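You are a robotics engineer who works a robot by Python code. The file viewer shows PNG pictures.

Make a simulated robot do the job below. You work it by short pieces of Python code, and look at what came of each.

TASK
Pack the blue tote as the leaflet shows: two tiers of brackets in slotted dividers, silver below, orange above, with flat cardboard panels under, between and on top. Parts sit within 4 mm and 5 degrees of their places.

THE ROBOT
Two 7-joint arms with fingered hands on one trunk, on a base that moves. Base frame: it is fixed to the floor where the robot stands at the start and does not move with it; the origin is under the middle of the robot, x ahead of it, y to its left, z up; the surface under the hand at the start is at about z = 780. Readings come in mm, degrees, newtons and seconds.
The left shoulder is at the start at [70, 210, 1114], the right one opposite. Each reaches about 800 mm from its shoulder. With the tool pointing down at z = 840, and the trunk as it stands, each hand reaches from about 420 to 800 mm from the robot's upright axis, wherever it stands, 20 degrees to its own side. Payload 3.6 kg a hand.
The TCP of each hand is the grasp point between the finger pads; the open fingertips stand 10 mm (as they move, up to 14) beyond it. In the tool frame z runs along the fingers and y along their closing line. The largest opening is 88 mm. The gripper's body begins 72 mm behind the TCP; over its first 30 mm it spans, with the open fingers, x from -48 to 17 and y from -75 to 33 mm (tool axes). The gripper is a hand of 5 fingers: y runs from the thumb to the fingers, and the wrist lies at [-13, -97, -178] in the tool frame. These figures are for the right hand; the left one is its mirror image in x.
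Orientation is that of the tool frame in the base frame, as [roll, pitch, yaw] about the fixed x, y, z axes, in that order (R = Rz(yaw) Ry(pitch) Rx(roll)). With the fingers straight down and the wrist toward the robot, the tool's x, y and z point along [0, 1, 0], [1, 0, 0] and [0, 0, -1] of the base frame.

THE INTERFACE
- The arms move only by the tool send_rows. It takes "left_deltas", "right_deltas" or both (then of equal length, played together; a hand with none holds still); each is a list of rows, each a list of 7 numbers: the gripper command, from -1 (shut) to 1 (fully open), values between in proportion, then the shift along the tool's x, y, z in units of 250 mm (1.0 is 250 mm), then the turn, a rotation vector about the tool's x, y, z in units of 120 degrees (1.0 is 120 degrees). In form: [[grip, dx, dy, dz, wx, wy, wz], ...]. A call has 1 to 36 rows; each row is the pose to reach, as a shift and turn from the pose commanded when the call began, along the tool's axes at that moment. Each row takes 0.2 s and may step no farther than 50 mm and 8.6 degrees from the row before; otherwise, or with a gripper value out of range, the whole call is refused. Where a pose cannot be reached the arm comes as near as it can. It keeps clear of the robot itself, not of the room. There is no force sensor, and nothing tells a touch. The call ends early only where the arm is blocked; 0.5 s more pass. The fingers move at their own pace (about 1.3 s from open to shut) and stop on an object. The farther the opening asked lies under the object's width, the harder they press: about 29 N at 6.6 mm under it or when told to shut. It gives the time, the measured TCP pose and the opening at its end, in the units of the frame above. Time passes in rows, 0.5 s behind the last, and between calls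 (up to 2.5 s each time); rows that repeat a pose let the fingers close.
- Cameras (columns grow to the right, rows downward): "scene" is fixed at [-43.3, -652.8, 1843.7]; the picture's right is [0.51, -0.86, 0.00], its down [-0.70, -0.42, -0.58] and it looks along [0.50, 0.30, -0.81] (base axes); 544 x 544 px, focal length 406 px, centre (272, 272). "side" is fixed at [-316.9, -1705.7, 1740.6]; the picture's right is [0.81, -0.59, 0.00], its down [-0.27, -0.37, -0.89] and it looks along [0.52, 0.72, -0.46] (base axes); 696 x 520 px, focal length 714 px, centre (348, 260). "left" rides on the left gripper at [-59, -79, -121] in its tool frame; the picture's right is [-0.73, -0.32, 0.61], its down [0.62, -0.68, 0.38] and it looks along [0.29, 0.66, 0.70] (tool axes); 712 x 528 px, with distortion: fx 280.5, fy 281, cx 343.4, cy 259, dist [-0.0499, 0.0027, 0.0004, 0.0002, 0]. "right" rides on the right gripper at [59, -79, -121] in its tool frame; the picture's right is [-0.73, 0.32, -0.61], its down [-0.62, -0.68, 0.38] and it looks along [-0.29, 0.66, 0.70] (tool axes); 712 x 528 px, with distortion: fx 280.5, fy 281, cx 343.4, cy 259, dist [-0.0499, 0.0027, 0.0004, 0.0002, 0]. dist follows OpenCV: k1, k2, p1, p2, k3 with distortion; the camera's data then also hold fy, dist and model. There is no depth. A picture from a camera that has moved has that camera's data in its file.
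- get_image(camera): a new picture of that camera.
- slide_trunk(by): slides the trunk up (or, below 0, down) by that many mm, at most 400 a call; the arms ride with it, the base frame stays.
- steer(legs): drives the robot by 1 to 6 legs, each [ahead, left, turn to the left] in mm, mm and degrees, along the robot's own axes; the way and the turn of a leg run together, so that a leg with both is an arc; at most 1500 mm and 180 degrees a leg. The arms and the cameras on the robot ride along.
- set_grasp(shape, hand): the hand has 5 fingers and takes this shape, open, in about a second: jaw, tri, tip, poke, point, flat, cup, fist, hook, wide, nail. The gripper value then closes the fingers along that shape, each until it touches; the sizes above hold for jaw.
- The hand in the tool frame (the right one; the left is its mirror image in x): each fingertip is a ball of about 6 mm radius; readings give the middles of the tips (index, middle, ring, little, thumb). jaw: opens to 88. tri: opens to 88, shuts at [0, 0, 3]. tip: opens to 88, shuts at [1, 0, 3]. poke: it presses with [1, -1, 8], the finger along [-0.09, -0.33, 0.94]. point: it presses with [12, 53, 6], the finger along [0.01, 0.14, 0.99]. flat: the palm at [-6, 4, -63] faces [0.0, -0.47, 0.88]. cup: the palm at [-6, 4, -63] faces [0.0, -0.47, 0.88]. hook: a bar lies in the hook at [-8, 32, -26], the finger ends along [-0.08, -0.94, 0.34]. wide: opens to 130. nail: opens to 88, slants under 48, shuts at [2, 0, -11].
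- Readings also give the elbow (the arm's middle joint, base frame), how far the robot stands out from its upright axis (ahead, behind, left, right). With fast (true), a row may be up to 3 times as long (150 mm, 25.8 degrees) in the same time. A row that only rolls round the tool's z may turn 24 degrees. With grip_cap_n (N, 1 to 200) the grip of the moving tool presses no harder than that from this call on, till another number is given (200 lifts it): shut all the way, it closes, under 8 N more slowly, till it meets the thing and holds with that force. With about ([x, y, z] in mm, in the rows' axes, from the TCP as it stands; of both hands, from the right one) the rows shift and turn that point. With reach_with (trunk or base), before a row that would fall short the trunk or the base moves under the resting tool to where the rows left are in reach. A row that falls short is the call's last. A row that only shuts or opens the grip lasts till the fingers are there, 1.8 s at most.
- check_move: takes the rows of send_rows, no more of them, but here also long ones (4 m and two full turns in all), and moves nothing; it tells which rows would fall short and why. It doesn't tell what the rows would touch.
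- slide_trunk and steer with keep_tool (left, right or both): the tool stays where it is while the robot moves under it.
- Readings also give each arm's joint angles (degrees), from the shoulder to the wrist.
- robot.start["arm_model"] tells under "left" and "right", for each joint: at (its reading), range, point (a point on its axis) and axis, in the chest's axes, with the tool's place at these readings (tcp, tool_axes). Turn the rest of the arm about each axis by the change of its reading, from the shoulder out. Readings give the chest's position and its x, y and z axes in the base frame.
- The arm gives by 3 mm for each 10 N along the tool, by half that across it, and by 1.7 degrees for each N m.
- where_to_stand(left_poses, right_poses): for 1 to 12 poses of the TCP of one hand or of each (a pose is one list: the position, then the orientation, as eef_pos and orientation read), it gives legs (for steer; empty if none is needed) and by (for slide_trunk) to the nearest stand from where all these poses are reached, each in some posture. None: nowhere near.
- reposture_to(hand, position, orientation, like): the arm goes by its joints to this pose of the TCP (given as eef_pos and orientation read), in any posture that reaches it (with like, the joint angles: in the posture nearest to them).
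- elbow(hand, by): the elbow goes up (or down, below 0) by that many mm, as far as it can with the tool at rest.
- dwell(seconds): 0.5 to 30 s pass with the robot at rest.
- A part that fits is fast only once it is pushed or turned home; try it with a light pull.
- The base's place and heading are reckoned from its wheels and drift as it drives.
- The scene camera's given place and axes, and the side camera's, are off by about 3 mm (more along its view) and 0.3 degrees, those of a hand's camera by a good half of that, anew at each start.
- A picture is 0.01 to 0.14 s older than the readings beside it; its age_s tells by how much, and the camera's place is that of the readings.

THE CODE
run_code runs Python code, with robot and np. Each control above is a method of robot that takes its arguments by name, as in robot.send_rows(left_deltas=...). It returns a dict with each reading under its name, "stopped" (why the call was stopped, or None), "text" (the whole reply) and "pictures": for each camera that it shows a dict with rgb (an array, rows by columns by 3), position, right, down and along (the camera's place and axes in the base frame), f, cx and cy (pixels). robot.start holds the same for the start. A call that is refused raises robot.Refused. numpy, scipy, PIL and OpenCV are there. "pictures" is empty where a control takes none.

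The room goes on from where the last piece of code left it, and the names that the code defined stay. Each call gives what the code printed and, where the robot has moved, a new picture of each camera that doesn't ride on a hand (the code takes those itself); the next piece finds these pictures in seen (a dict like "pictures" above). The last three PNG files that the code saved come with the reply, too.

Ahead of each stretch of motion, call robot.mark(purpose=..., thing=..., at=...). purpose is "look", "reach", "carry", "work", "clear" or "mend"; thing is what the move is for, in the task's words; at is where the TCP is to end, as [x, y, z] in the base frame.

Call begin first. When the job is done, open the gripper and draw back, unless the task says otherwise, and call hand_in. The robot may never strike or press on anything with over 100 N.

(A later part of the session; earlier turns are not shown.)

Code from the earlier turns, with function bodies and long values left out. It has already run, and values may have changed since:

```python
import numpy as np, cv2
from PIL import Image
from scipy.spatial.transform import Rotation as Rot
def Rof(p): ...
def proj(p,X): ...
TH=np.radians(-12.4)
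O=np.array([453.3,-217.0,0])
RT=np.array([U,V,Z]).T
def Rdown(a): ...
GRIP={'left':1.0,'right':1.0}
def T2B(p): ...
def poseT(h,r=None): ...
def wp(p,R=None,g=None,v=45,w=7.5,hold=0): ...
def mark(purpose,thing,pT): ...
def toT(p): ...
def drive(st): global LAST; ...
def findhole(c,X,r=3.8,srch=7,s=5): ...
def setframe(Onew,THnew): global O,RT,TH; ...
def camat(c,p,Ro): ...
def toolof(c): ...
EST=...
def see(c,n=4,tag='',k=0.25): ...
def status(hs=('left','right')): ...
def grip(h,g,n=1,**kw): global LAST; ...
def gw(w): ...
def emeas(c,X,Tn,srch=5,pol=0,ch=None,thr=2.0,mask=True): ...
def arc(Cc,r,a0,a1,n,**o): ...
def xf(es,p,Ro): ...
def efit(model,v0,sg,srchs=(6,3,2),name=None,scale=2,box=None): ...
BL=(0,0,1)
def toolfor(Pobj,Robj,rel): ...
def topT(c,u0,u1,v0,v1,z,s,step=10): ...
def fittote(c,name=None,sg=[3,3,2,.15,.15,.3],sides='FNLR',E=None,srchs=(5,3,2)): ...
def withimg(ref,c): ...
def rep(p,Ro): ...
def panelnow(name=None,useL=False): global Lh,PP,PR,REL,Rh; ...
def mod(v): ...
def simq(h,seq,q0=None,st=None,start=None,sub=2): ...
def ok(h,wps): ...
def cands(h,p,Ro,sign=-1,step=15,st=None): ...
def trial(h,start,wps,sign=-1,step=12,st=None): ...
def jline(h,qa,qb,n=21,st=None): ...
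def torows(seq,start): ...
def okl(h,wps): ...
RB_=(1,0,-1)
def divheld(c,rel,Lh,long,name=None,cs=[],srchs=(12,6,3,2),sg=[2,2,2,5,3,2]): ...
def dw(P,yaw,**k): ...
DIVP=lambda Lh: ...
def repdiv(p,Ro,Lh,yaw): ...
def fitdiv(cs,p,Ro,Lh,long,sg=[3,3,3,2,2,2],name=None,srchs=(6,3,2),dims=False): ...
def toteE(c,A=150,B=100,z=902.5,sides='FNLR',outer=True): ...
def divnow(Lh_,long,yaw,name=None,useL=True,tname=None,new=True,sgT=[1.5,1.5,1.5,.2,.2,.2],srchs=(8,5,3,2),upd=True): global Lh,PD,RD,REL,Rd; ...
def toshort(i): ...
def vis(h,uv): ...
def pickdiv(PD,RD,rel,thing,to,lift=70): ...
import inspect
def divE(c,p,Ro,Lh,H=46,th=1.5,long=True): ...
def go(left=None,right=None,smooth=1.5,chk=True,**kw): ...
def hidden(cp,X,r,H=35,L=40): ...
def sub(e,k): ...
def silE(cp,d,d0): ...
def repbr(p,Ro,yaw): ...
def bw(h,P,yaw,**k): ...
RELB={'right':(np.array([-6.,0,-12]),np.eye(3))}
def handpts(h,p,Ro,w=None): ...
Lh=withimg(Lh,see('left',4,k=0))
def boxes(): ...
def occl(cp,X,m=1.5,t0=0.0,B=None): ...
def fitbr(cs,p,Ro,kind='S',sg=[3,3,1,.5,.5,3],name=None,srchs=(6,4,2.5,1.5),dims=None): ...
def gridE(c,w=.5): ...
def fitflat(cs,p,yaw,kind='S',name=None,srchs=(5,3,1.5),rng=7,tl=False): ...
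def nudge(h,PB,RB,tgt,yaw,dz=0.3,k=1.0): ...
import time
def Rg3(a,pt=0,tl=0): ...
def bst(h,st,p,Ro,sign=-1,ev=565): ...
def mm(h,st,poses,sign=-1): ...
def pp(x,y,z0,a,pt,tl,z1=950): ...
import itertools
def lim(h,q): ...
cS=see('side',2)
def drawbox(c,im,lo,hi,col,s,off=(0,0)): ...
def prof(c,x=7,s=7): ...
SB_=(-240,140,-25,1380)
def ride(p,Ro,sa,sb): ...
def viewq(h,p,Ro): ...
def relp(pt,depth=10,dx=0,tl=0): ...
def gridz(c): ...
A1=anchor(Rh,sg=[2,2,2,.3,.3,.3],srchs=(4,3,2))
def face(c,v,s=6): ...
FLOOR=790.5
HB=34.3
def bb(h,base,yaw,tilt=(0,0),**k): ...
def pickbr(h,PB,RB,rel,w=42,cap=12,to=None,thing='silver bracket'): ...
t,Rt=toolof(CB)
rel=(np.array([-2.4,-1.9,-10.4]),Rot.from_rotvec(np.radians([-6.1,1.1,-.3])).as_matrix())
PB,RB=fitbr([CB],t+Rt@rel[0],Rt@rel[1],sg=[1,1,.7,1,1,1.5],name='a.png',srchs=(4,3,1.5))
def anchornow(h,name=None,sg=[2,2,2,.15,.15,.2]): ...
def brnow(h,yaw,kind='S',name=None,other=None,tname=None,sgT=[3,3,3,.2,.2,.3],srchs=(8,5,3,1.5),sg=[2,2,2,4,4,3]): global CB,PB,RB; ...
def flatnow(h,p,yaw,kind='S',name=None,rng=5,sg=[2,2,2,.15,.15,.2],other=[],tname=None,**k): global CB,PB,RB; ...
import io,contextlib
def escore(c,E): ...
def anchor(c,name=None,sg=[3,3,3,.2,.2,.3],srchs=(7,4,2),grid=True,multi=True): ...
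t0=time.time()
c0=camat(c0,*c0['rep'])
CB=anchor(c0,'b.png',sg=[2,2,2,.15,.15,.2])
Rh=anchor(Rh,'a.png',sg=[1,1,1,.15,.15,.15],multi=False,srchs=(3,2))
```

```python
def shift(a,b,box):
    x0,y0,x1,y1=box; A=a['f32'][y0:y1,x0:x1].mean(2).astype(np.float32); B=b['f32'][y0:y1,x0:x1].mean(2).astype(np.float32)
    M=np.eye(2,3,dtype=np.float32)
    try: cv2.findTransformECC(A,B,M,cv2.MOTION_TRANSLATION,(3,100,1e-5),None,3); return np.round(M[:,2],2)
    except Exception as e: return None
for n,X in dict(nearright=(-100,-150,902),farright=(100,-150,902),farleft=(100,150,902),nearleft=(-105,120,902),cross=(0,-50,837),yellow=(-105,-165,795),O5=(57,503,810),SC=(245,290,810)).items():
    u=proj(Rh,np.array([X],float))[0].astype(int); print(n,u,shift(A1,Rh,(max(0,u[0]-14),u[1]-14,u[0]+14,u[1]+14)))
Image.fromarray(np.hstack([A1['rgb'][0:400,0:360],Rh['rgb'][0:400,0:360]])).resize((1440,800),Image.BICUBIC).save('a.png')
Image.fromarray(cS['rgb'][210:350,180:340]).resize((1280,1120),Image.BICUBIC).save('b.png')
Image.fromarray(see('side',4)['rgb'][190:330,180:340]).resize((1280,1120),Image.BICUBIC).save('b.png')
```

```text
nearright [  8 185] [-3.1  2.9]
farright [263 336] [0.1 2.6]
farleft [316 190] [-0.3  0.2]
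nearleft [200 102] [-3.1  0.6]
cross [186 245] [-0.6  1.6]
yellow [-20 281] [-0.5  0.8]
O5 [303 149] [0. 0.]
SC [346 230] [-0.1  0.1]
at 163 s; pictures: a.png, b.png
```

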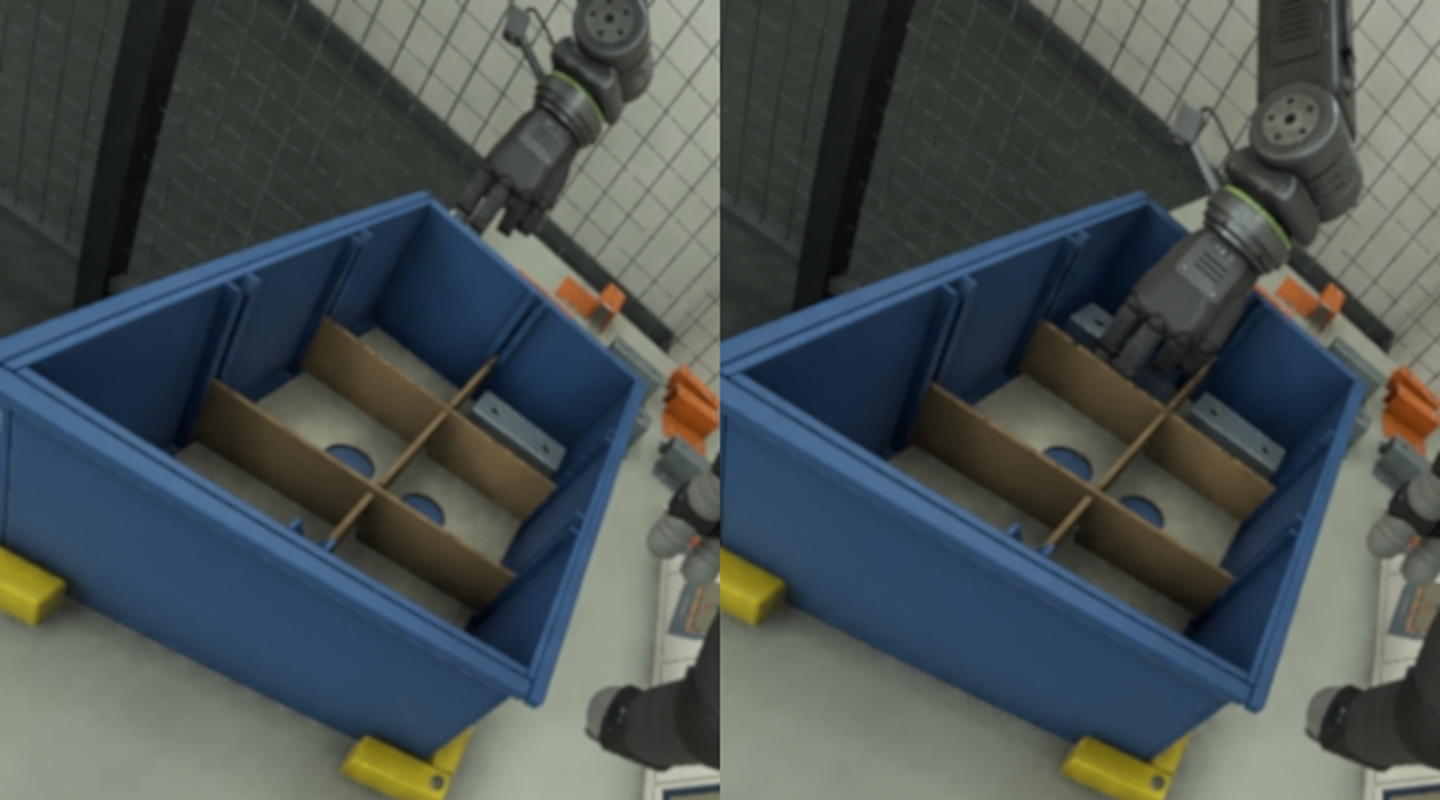

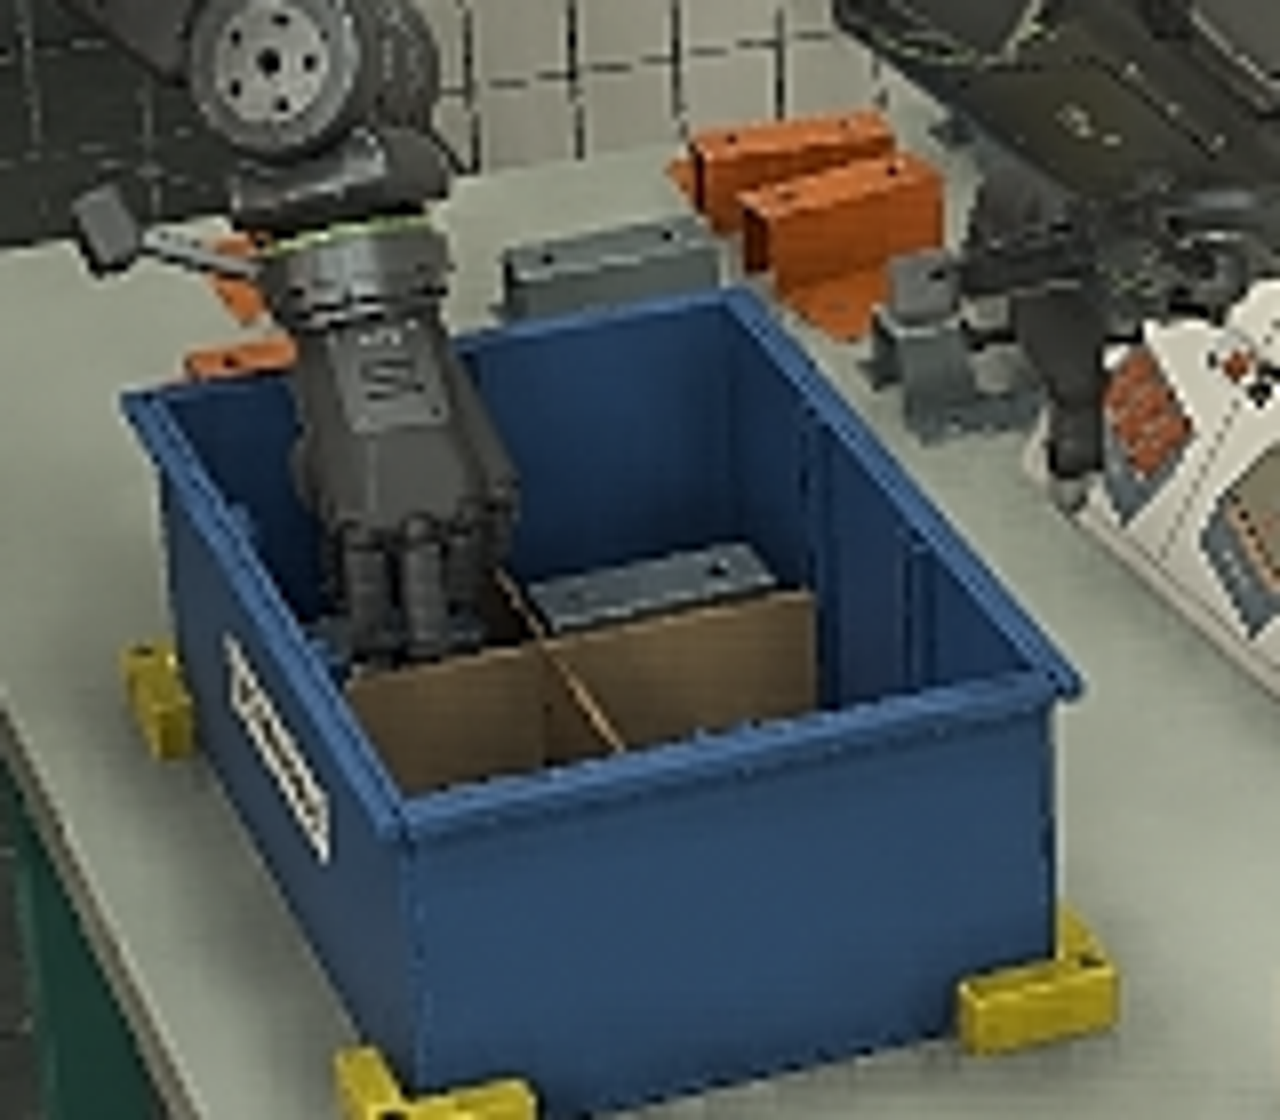

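```python
p0,R0=EST['left']
mark('clear','silver bracket',p0+[0,0,135])
go(left=[wp(p0,R0,g=gw(35),hold=2),wp(p0+[0,0,22],v=9),wp(p0+[0,-3,75],g=gw(38),v=30),wp(p0+[3,-3,135],v=35)],k=0)
Rh=anchor(withimg(Rh,see('right',4,k=0)),sg=[1,1,1,.15,.15,.15],multi=False,srchs=(3,2))
flatnow('left',[-51,101,824.8],-90,name='a.png',other=[Rh],tname='b.png')
p,Ro=fitflat([CB,Rh],[51,100.5,824.8],-90,rng=3); repbr(p,Ro,-90)
```

```text
left est [-46.5  97.8 949.8] read-est [ 1.4 -5.9 -2. ] [0.15, 0.07, 0.46] w 37.8 q [41, 39, -81, 112, 64, -57, -34] elb [-191.  414. 1189.]
t 165.9 chest [-345.  -14. 1379.] stopped None
anchor scores [127] shift [-0.  -0.2 -0.2]
anchor scores [94, 94, 94] shift [-0.4  0.2 -0.9]
tool [-46.4  94.6 947.2] minus read [-1.7  1.8  0.1]
fit [-0.64, -0.18, -0.31] sd [0.05, 0.08, 0.1] n 155 med 0.22
bracket [-51.6 102.8 824.8] rot [0.0, 0.0, 1.19]
fit [-0.16, -1.03, 2.27] sd [0.17, 0.19, 0.38] n 64 med 0.25
bracket [ 51.8  98.5 824.8] rot [0.0, 0.0, 0.77]
at 166 s; pictures: scene, side, b.png, a.png
```

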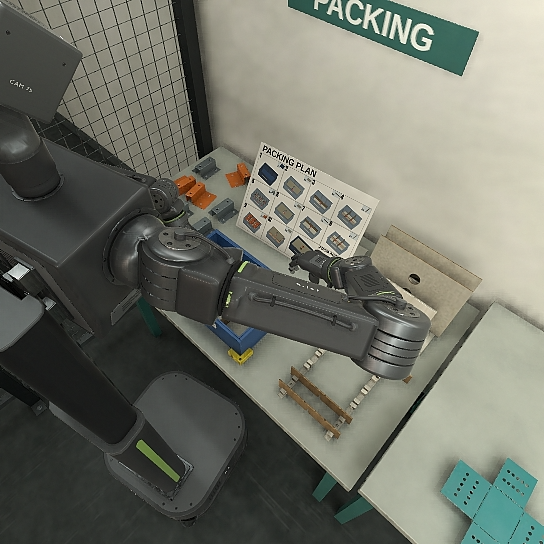

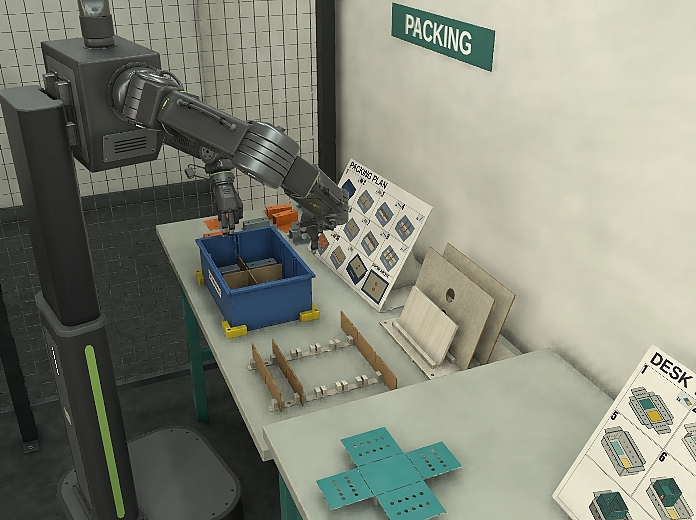

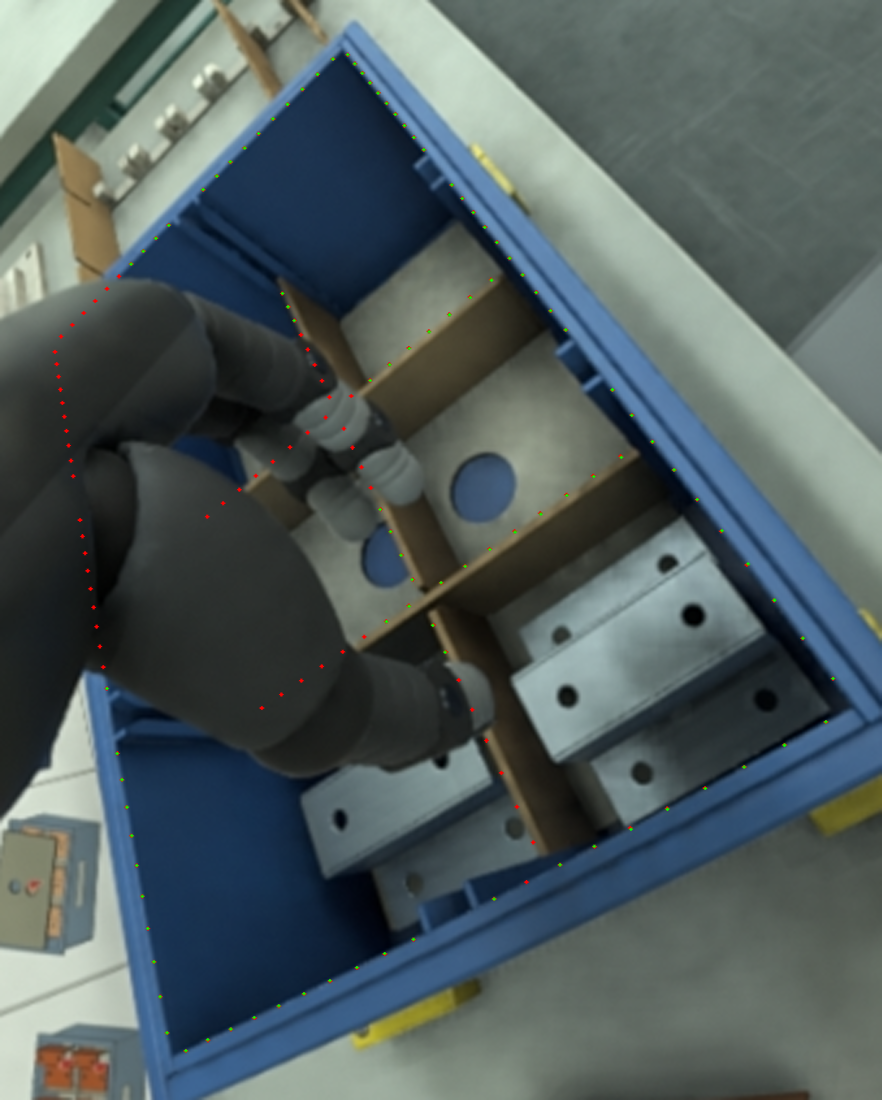

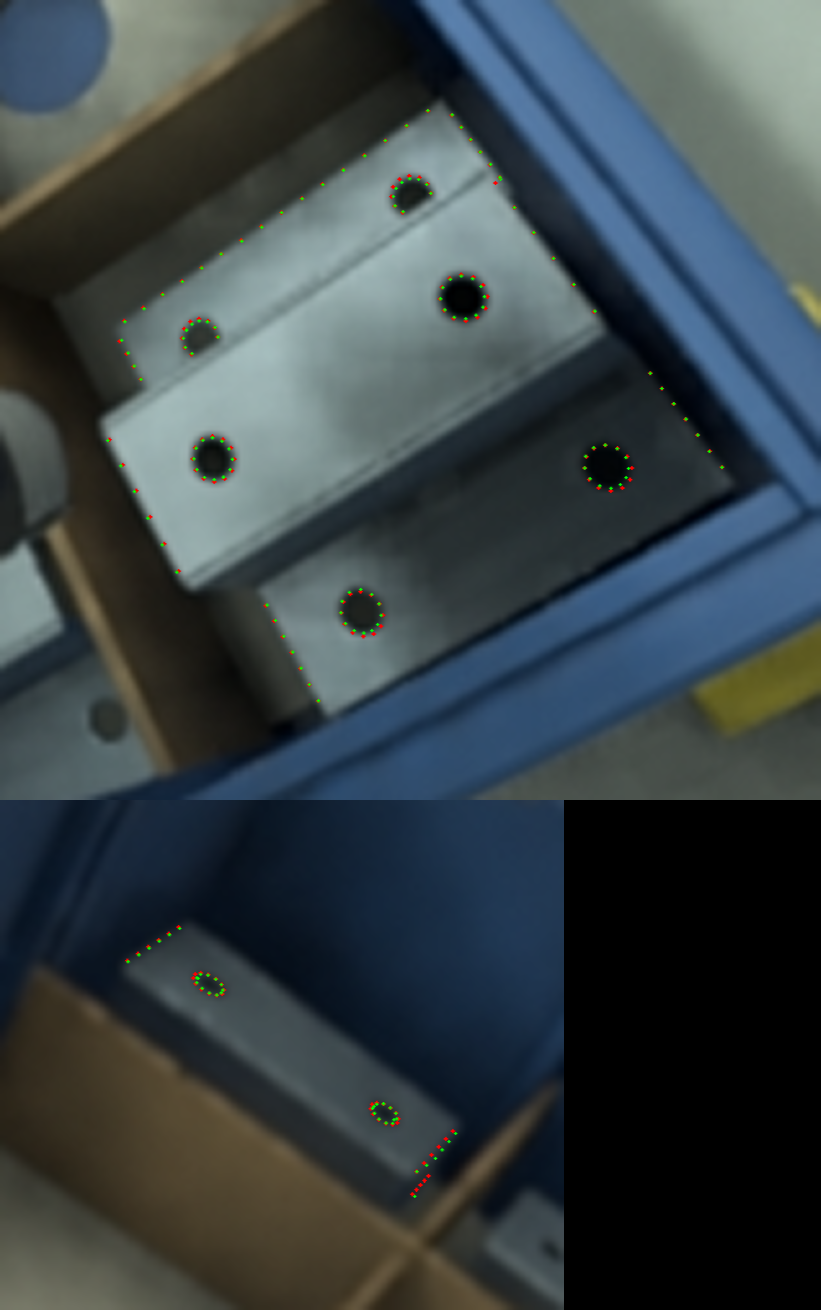

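```python
Ra,Rb=Rof(A1),Rof(Rh); D=Ra.T@Rb if False else None
Ma=np.array([A1['right'],A1['down'],A1['along']]).T; Mb=np.array([Rh['right'],Rh['down'],Rh['along']]).T
Rr=Ma@Mb.T; f=lambda X: A1['position']+Rr@(np.array(X,float)-Rh['position'])
print('tote turned',np.round(np.degrees(Rot.from_matrix(Rr).as_rotvec()),2),[np.round(f(X)-X,1) for X in ([0,0,840],[-50,50,840],[-50,150,900])])
for c,n in ((A1,'before'),(Rh,'now R'),(CB,'now L')):
    o=[]
    for u in(-28,28):
        def mod(v): 
            e=xf([arc((0,0,0),16.9+v[2],0,350,36,thr=3,pol=-1,ch=RB_)],np.array([u+v[0],v[1],FLOOR]),np.eye(3))[0]; return [(c,[sub(e,KK)])]
        KK=~occl(c['position'],xf([arc((0,0,0),16.9,0,350,36)],np.array([u,0,FLOOR]),np.eye(3))[0]['X'])
        if KK.sum()>5:
            with contextlib.redirect_stdout(io.StringIO()): v=efit(mod,[0,0,0],[3,3,.2],srchs=(4,2))
            o.append((int(KK.sum()),np.round(v,1).tolist()))
    print(n,o)
for c,y in ((A1,90),(Rh,90),(CB,-90)):
    p,Ro=fitflat([c],[51.5,99.5,824.8],y,rng=0,name='a.png',srchs=(4,2.5,1.5)); repbr(p,Ro,y)
```

```text
tote turned [ 0.  -0.   0.3] [array([ 0.2, -2.4,  0.1]), array([ 0. , -2.6,  0.1]), array([-0.4, -2.6,  0.1])]
before [(19, [1.4, -5.1, -0.6]), (19, [0.6, -6.7, -0.1])]
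now R [(19, [1.3, -5.3, -0.5]), (19, [0.8, -7.3, 0.0])]
now L [(36, [-0.0, 0.5, -1.2]), (21, [-0.4, -0.4, -1.6])]
fit [0.42, -0.21, 0.7] sd [0.22, 0.33, 0.68] n 35 med 0.22
bracket [ 51.9  99.3 824.8] rot [0.0, 0.0, 0.7]
fit [0.52, -0.27, 0.36] sd [0.23, 0.33, 0.68] n 36 med 0.2
bracket [ 52.   99.2 824.8] rot [0.0, 0.0, 0.36]
fit [0.44, -1.29, 1.2] sd [0.2, 0.2, 0.44] n 27 med 0.19
bracket [ 51.9  98.2 824.8] rot [0.0, 0.0, 1.2]
at 166 s; pictures: a.png
```

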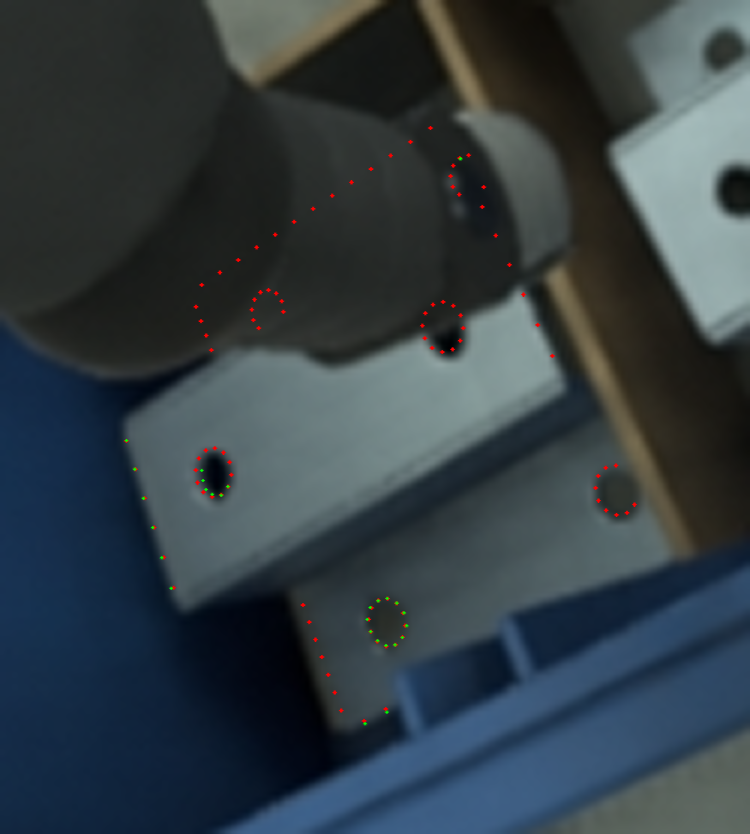

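```python
PB,RB=np.array([-51.6,102.9,824.8]),Rdown(-88.8)
mark('mend','silver bracket',[-50.2,100.2,817])
LAST=robot.set_grasp(shape='tip',hand='left'); GRIP['left']=1
rel=relp(-5,8.5,0); pg,Rg=toolfor(PB,RB,rel)
go(left=[wp(EST['left'][0]*[0,0,1]+[pg[0],pg[1]-1,-20],Rg,g=gw(37),v=5),wp(pg+[0,0,32],v=25)],k=0)
flatnow('left',PB,-88.8,name='a.png',rng=2,tname='b.png'); print(LAST['left_fingertips'])
Image.fromarray(prof(CB)).save('c.png')
```

```text
left est [-51.6 102.9 848.3] read-est [2.  0.7 2.3] [0.09, 0.2, 0.5] w 37.0 q [34, 36, -84, 96, 65, -45, -48] elb [-206.  394. 1159.]
t 169.3 chest [-345.  -14. 1379.] stopped None
anchor scores [77, 63, 78] shift [0.2 1.9 1.2]
tool [-50.5 105.9 850.9] minus read [-1.5  0.6  0. ]
fit [0.23, -0.15, 0.07] sd [0.09, 0.08, 0.17] n 38 med 0.18
bracket [-51.4 102.8 824.8] rot [0.0, 0.0, 0.07]
[[-0.7, 23.4, 3.5], [7.5, -4.3, -39.2], [21.2, -5.6, -46.3], [29.7, -6.0, -51.6], [0.4, -24.7, 3.1]]
at 169 s; pictures: scene, side, b.png, a.png, c.png
```

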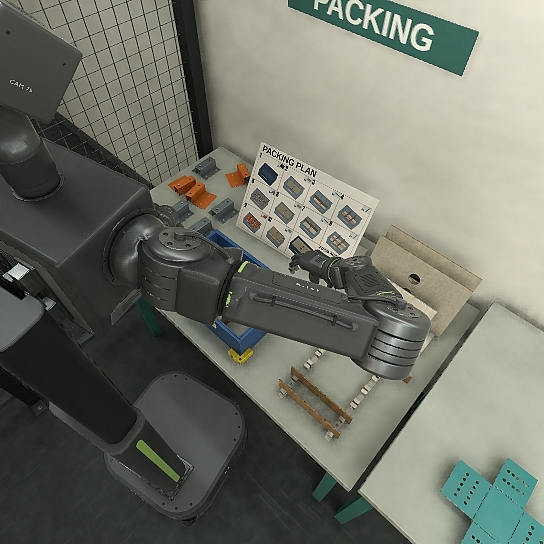

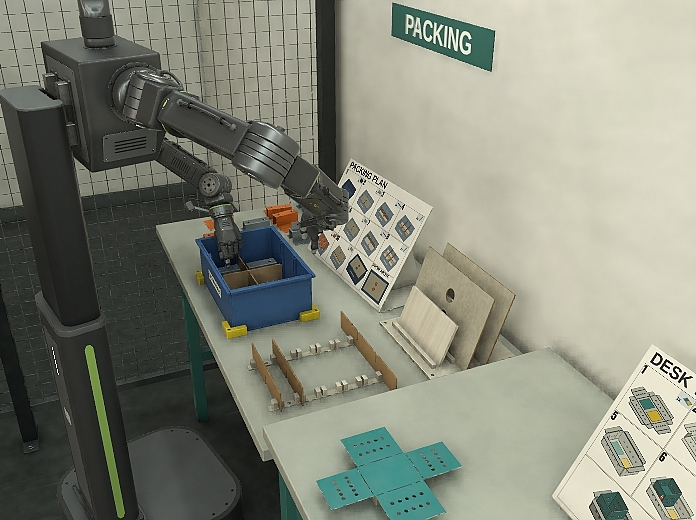

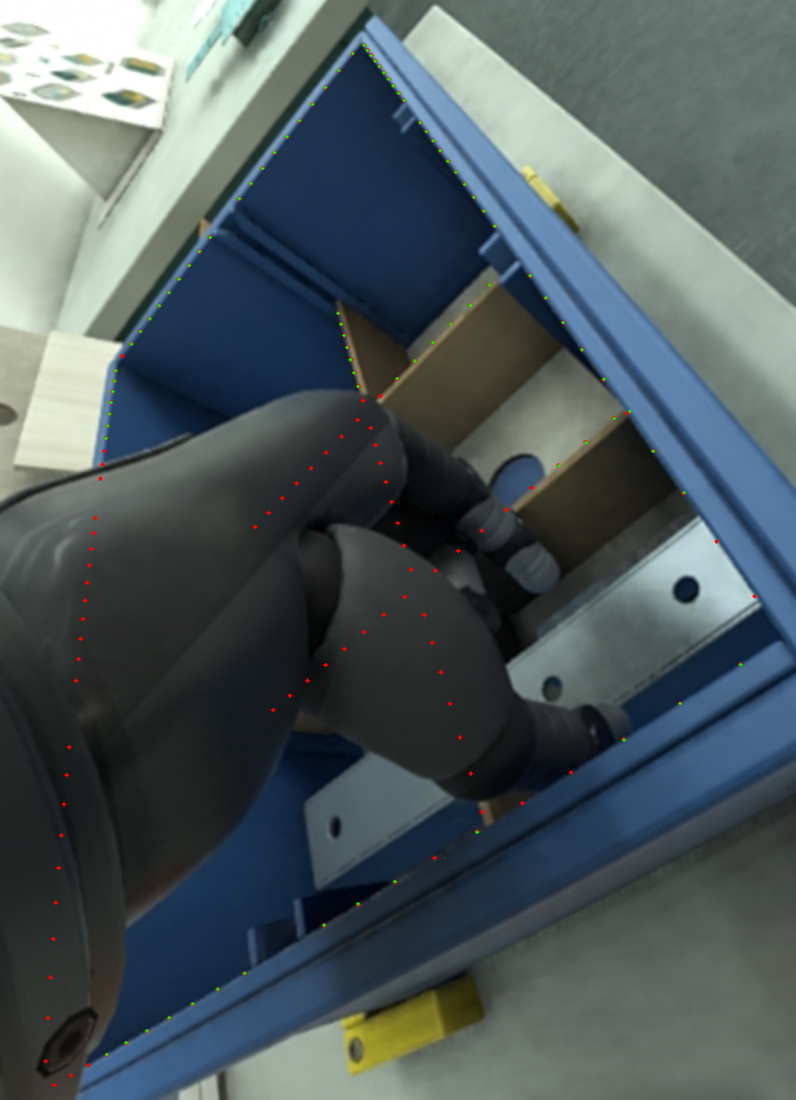

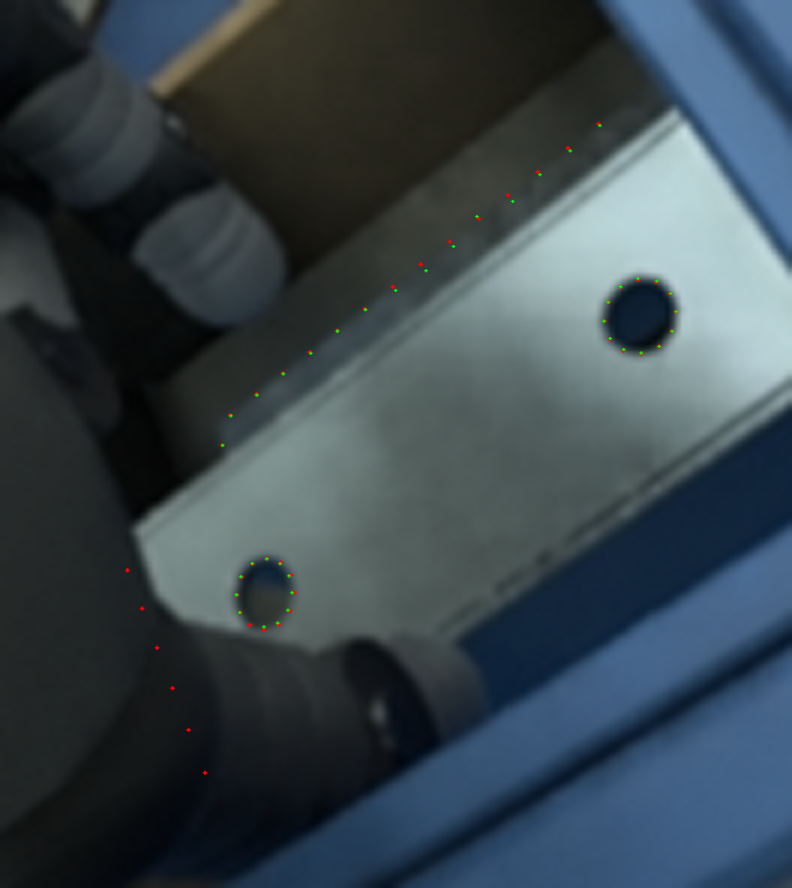

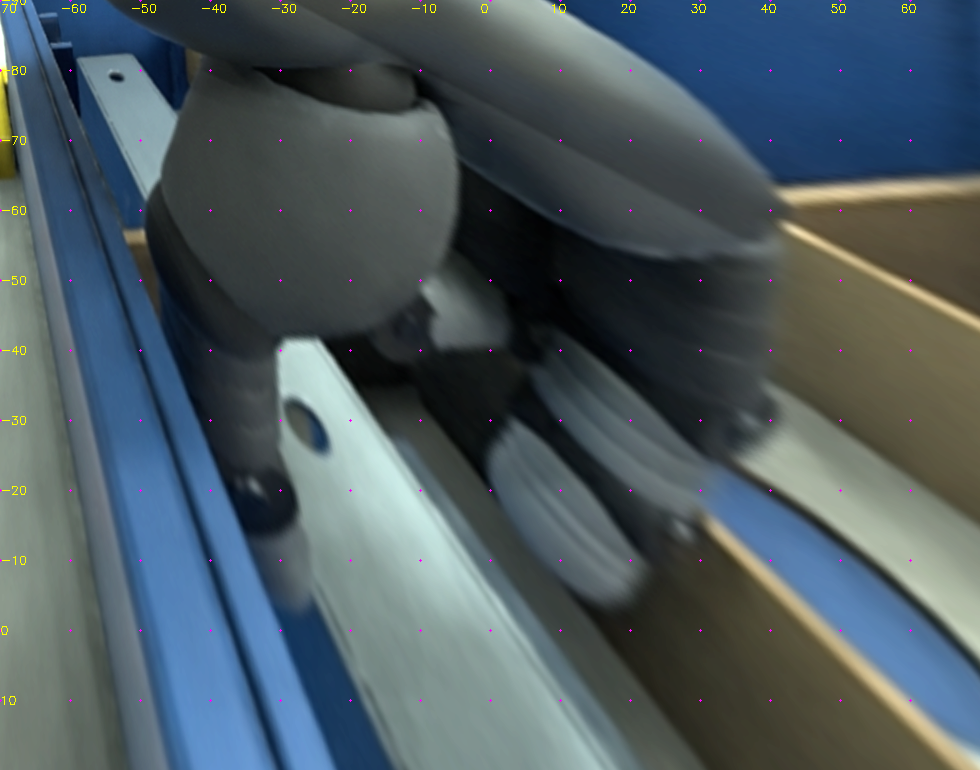

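```python
pg,Rg=toolfor(PB,RB,rel); pg=pg+[0,-.5,0]
go(left=[wp(pg+[0,0,22],Rg,v=8),wp(pg,v=8)],k=0,quiet=True)
grip('left',-1,grip_cap_n=8)
flatnow('left',PB,-90,name='a.png',rng=2,tname='b.png')
```

```text
left est [-51.4 102.3 816.3] read-est [-2.3 -2.3 -0.9] [-0.29, -0.21, 0.43] w 28.5 q [32, 32, -84, 88, 66, -41, -52] elb [-209.  373. 1146.]
t 172.5 chest [-345.  -14. 1379.] stopped None
[[-0.5, 18.6, 3.8], [8.3, -3.3, -45.8], [20.8, -6.1, -51.9], [29.7, -5.7, -55.8], [-0.4, -20.8, 2.5]]
anchor scores [66, 66, 66] shift [-1.7  1.9  1.2]
tool [-54.  102.1 816.6] minus read [-1.8  3.3  1.4]
fit [0.0, 0.0, 0.0] sd [4.0, 4.0, 4.0] n 0 med nan
bracket [-49.4 104.8 824.8] rot [0.0, 0.0, 6.0]
at 173 s; pictures: scene, side, b.png, a.png
```

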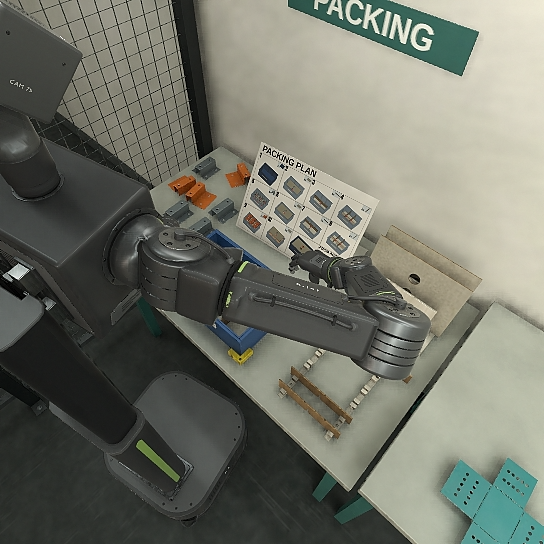

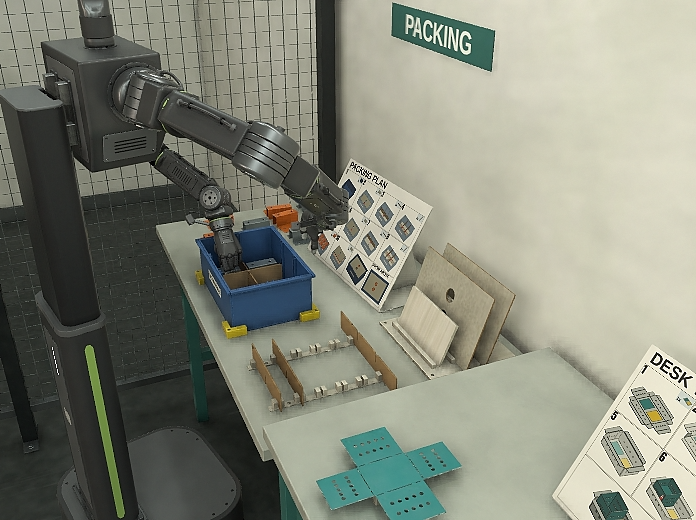

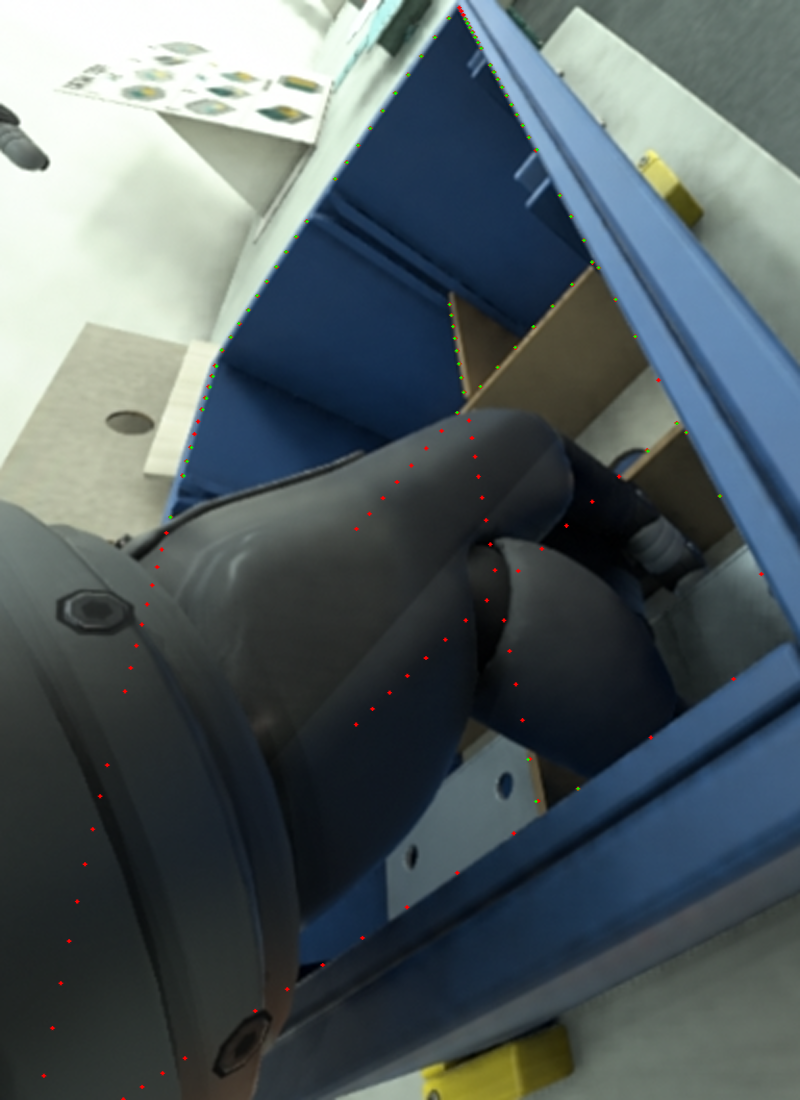

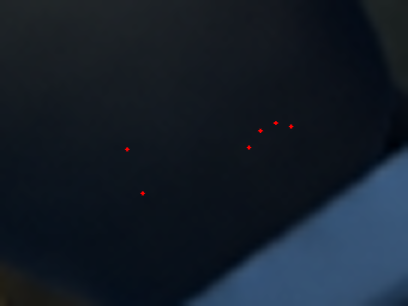

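```python
def watch(name=None):
    global Rh
    Rh=anchor(withimg(Rh,see('right',5,k=0)),name,sg=[1,1,1,.15,.15,.15],multi=False,srchs=(3,2)); return Rh
Ra_=watch(); h0=findhole(Ra_,np.array([-76.4,102.8,824.8]),3.7,5); print(h0)
p0,R0=EST['left']
go(left=[wp(p0+[.3,-.6,1.0],R0,v=1),wp(p0+[1.3,-2.7,.8],v=1.5)],k=0,smooth=.5)
Rb_=watch(); h1=findhole(Rb_,np.array([-75.4,100.5,824.8]),3.7,5); print(h1)
CB=anchornow('left')
Image.fromarray(np.hstack([topT(Ra_,-110,10,40,160,824.8,6),topT(Rb_,-110,10,40,160,824.8,6)])*2).save('c.png')
```

```text
anchor scores [127] shift [ 0.1 -0.1  0. ]
(array([-77.3, 102.3, 824.8]), 41.42722702026367)
left est [-52.7  99.4 817.4] read-est [ 2.4 -3.5 -1.1] [-0.26, -0.18, 0.48] w 28.4 q [32, 32, -84, 88, 66, -41, -52] elb [-207.  376. 1146.]
t 173.7 chest [-345.  -14. 1379.] stopped None
anchor scores [127] shift [ 0.  0. -0.]
(array([-76.2, 101.5, 824.8]), 42.848533630371094)
anchor scores [65, 65, 65] shift [-0.2  0.5  1. ]
tool [-51.   98.5 817.3] minus read [-2.2  1.3  1.4]
at 174 s; pictures: scene, side, c.png
```

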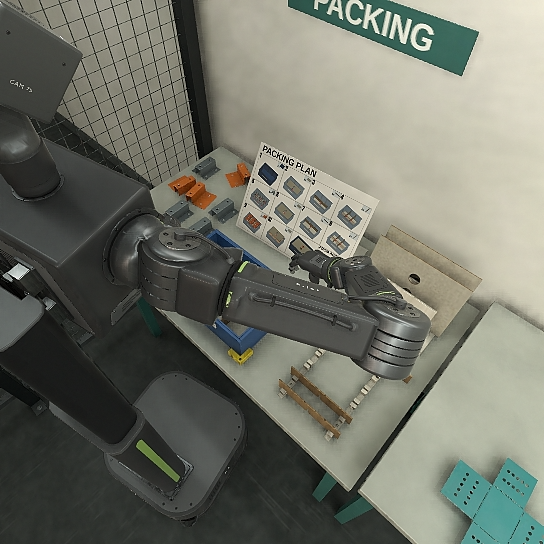

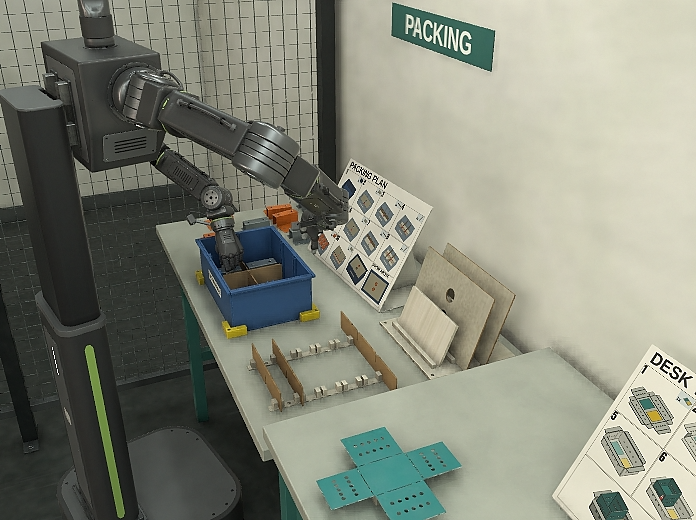

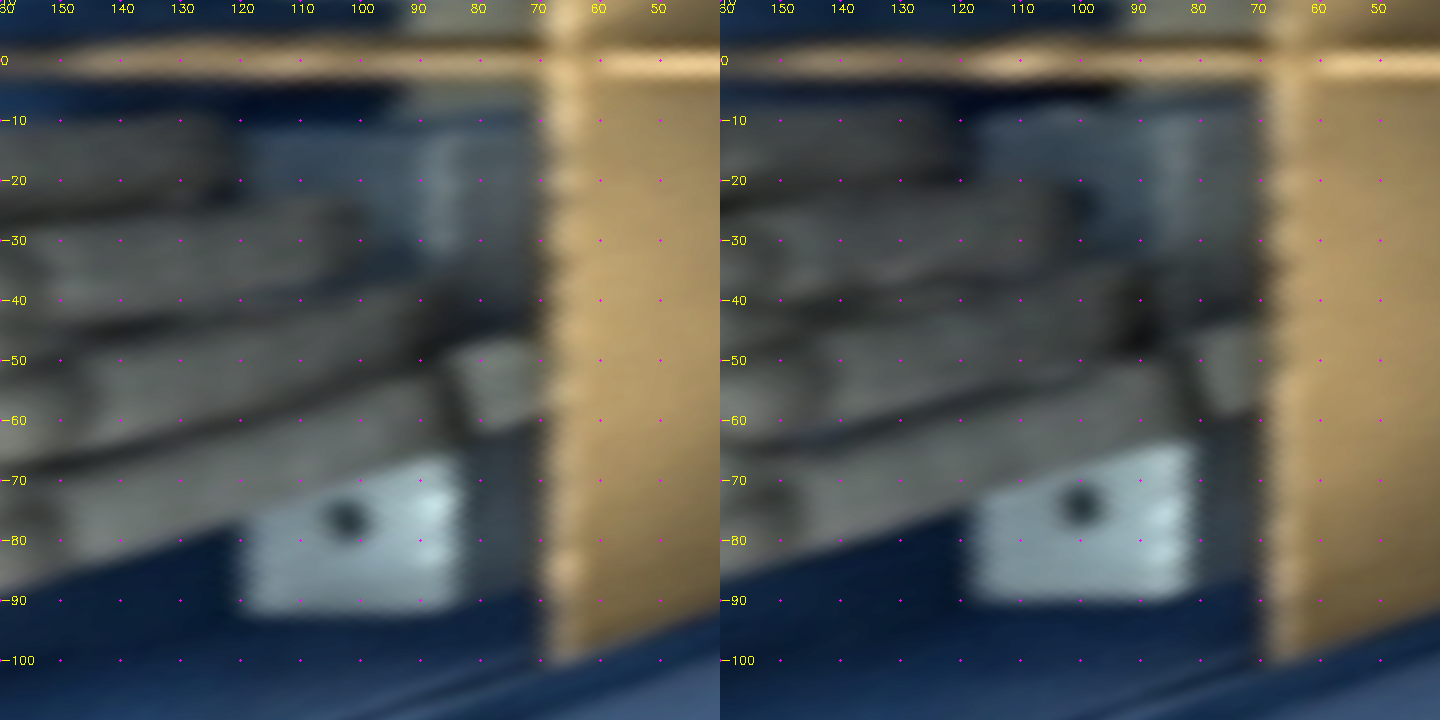

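```python
p0,R0=EST['left']
mark('clear','silver bracket',p0+[0,0,135])
go(left=[wp(p0,R0,g=gw(36),hold=2),wp(p0+[0,.5,22],v=9),wp(p0+[0,1,75],g=gw(38),v=30),wp(p0+[5,3,150],v=35)],k=0)
watch()
flatnow('left',[-50,100,824.8],-90,name='a.png',other=[Rh])
```

```text
left est [-46.  101.5 967.3] read-est [-1.2 -1.1 -2.5] [-0.23, -0.37, 0.5] w 37.3 q [41, 42, -80, 116, 65, -56, -34] elb [-201.  424. 1196.]
t 176.9 chest [-345.  -14. 1379.] stopped None
anchor scores [128] shift [-0.2  0.1  0. ]
anchor scores [101, 101, 101] shift [-0.6  1.1 -1.6]
tool [-47.1 101.1 964.7] minus read [-0.8  1.5 -0.8]
fit [-0.37, -0.05, 0.4] sd [0.06, 0.09, 0.12] n 150 med 0.27
bracket [-49.4  98.  824.8] rot [0.0, 0.0, 0.4]
at 177 s; pictures: scene, side, a.png
```

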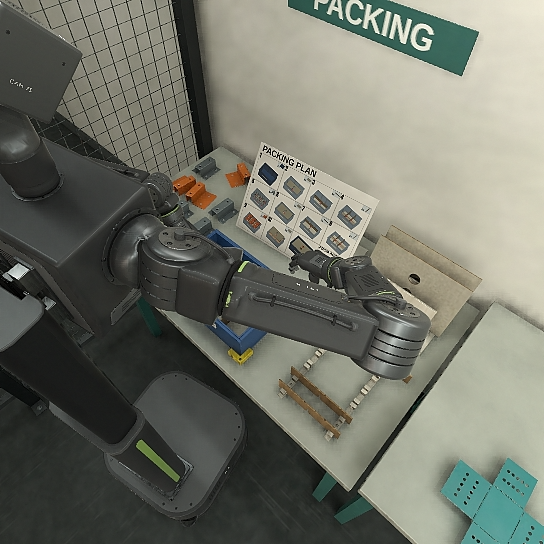

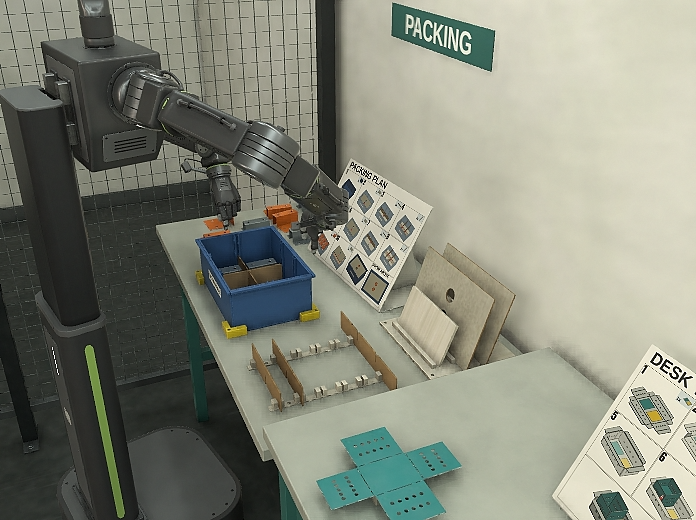

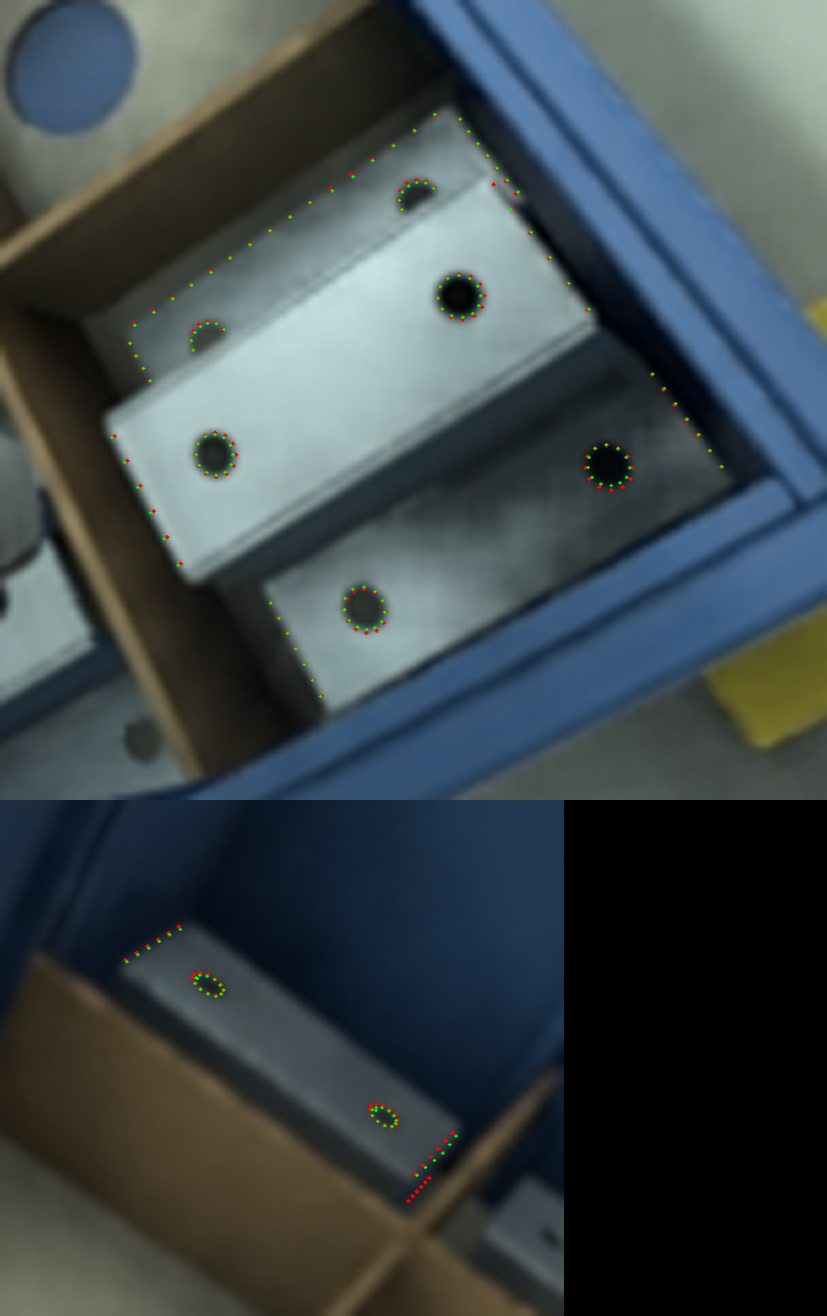

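```python
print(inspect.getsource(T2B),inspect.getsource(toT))
def reloc(hs=('right','left'),name=None):
    global Rh,Lh
    D=[]
    for h in hs:
        EST[h]=poseT(h); c=see(h,4,k=1)
        with contextlib.redirect_stdout(io.StringIO()): q=fittote(c,None,sg=[8,8,2,.2,.2,1],srchs=(16,10,6,3))
        q=anchor(q,name if h==hs[0] else None,sg=[2,2,2,.2,.2,.3],srchs=(4,3,2),multi=False)
        Ma=np.array([c['right'],c['down'],c['along']]).T; Mb=np.array([q['right'],q['down'],q['along']]).T
        Rr=Ma@Mb.T; d=c['position']+Rr@(np.array([0,0,880.])-q['position'])-[0,0,880]; a=Rot.from_matrix(Rr).as_rotvec(); print(h,'tote at',np.round(d,1),np.round(np.degrees(a),2)); D.append(np.r_[d[:2],a[2]])
        EST[h]=toolof(q)
        if h=='right': Rh=q
        else: Lh=q
    d=np.mean(D,0); setframe(O+RT@[d[0],d[1],0],TH+d[2]); status()
mark('reach','silver bracket',[128,281,806])
drive(SB_)
reloc(name='a.png')
Image.fromarray(Lh['rgb']).save('b.png')
```

```text
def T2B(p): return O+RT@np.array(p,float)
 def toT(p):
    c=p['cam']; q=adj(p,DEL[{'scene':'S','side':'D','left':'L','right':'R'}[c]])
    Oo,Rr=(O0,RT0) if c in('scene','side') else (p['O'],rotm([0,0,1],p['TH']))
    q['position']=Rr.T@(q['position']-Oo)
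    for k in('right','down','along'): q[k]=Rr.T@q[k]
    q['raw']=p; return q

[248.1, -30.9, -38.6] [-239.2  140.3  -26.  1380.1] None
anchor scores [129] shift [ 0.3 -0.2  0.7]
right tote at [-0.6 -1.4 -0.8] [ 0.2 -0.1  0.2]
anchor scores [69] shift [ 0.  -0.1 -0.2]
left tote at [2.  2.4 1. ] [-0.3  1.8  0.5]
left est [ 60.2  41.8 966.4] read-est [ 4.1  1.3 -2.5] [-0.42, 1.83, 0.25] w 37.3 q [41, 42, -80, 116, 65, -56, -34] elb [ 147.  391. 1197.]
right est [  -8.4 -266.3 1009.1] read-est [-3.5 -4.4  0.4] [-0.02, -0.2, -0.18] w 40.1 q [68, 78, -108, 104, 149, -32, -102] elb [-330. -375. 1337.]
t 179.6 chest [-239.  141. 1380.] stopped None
at 180 s; pictures: scene, side, a.png, b.png
```

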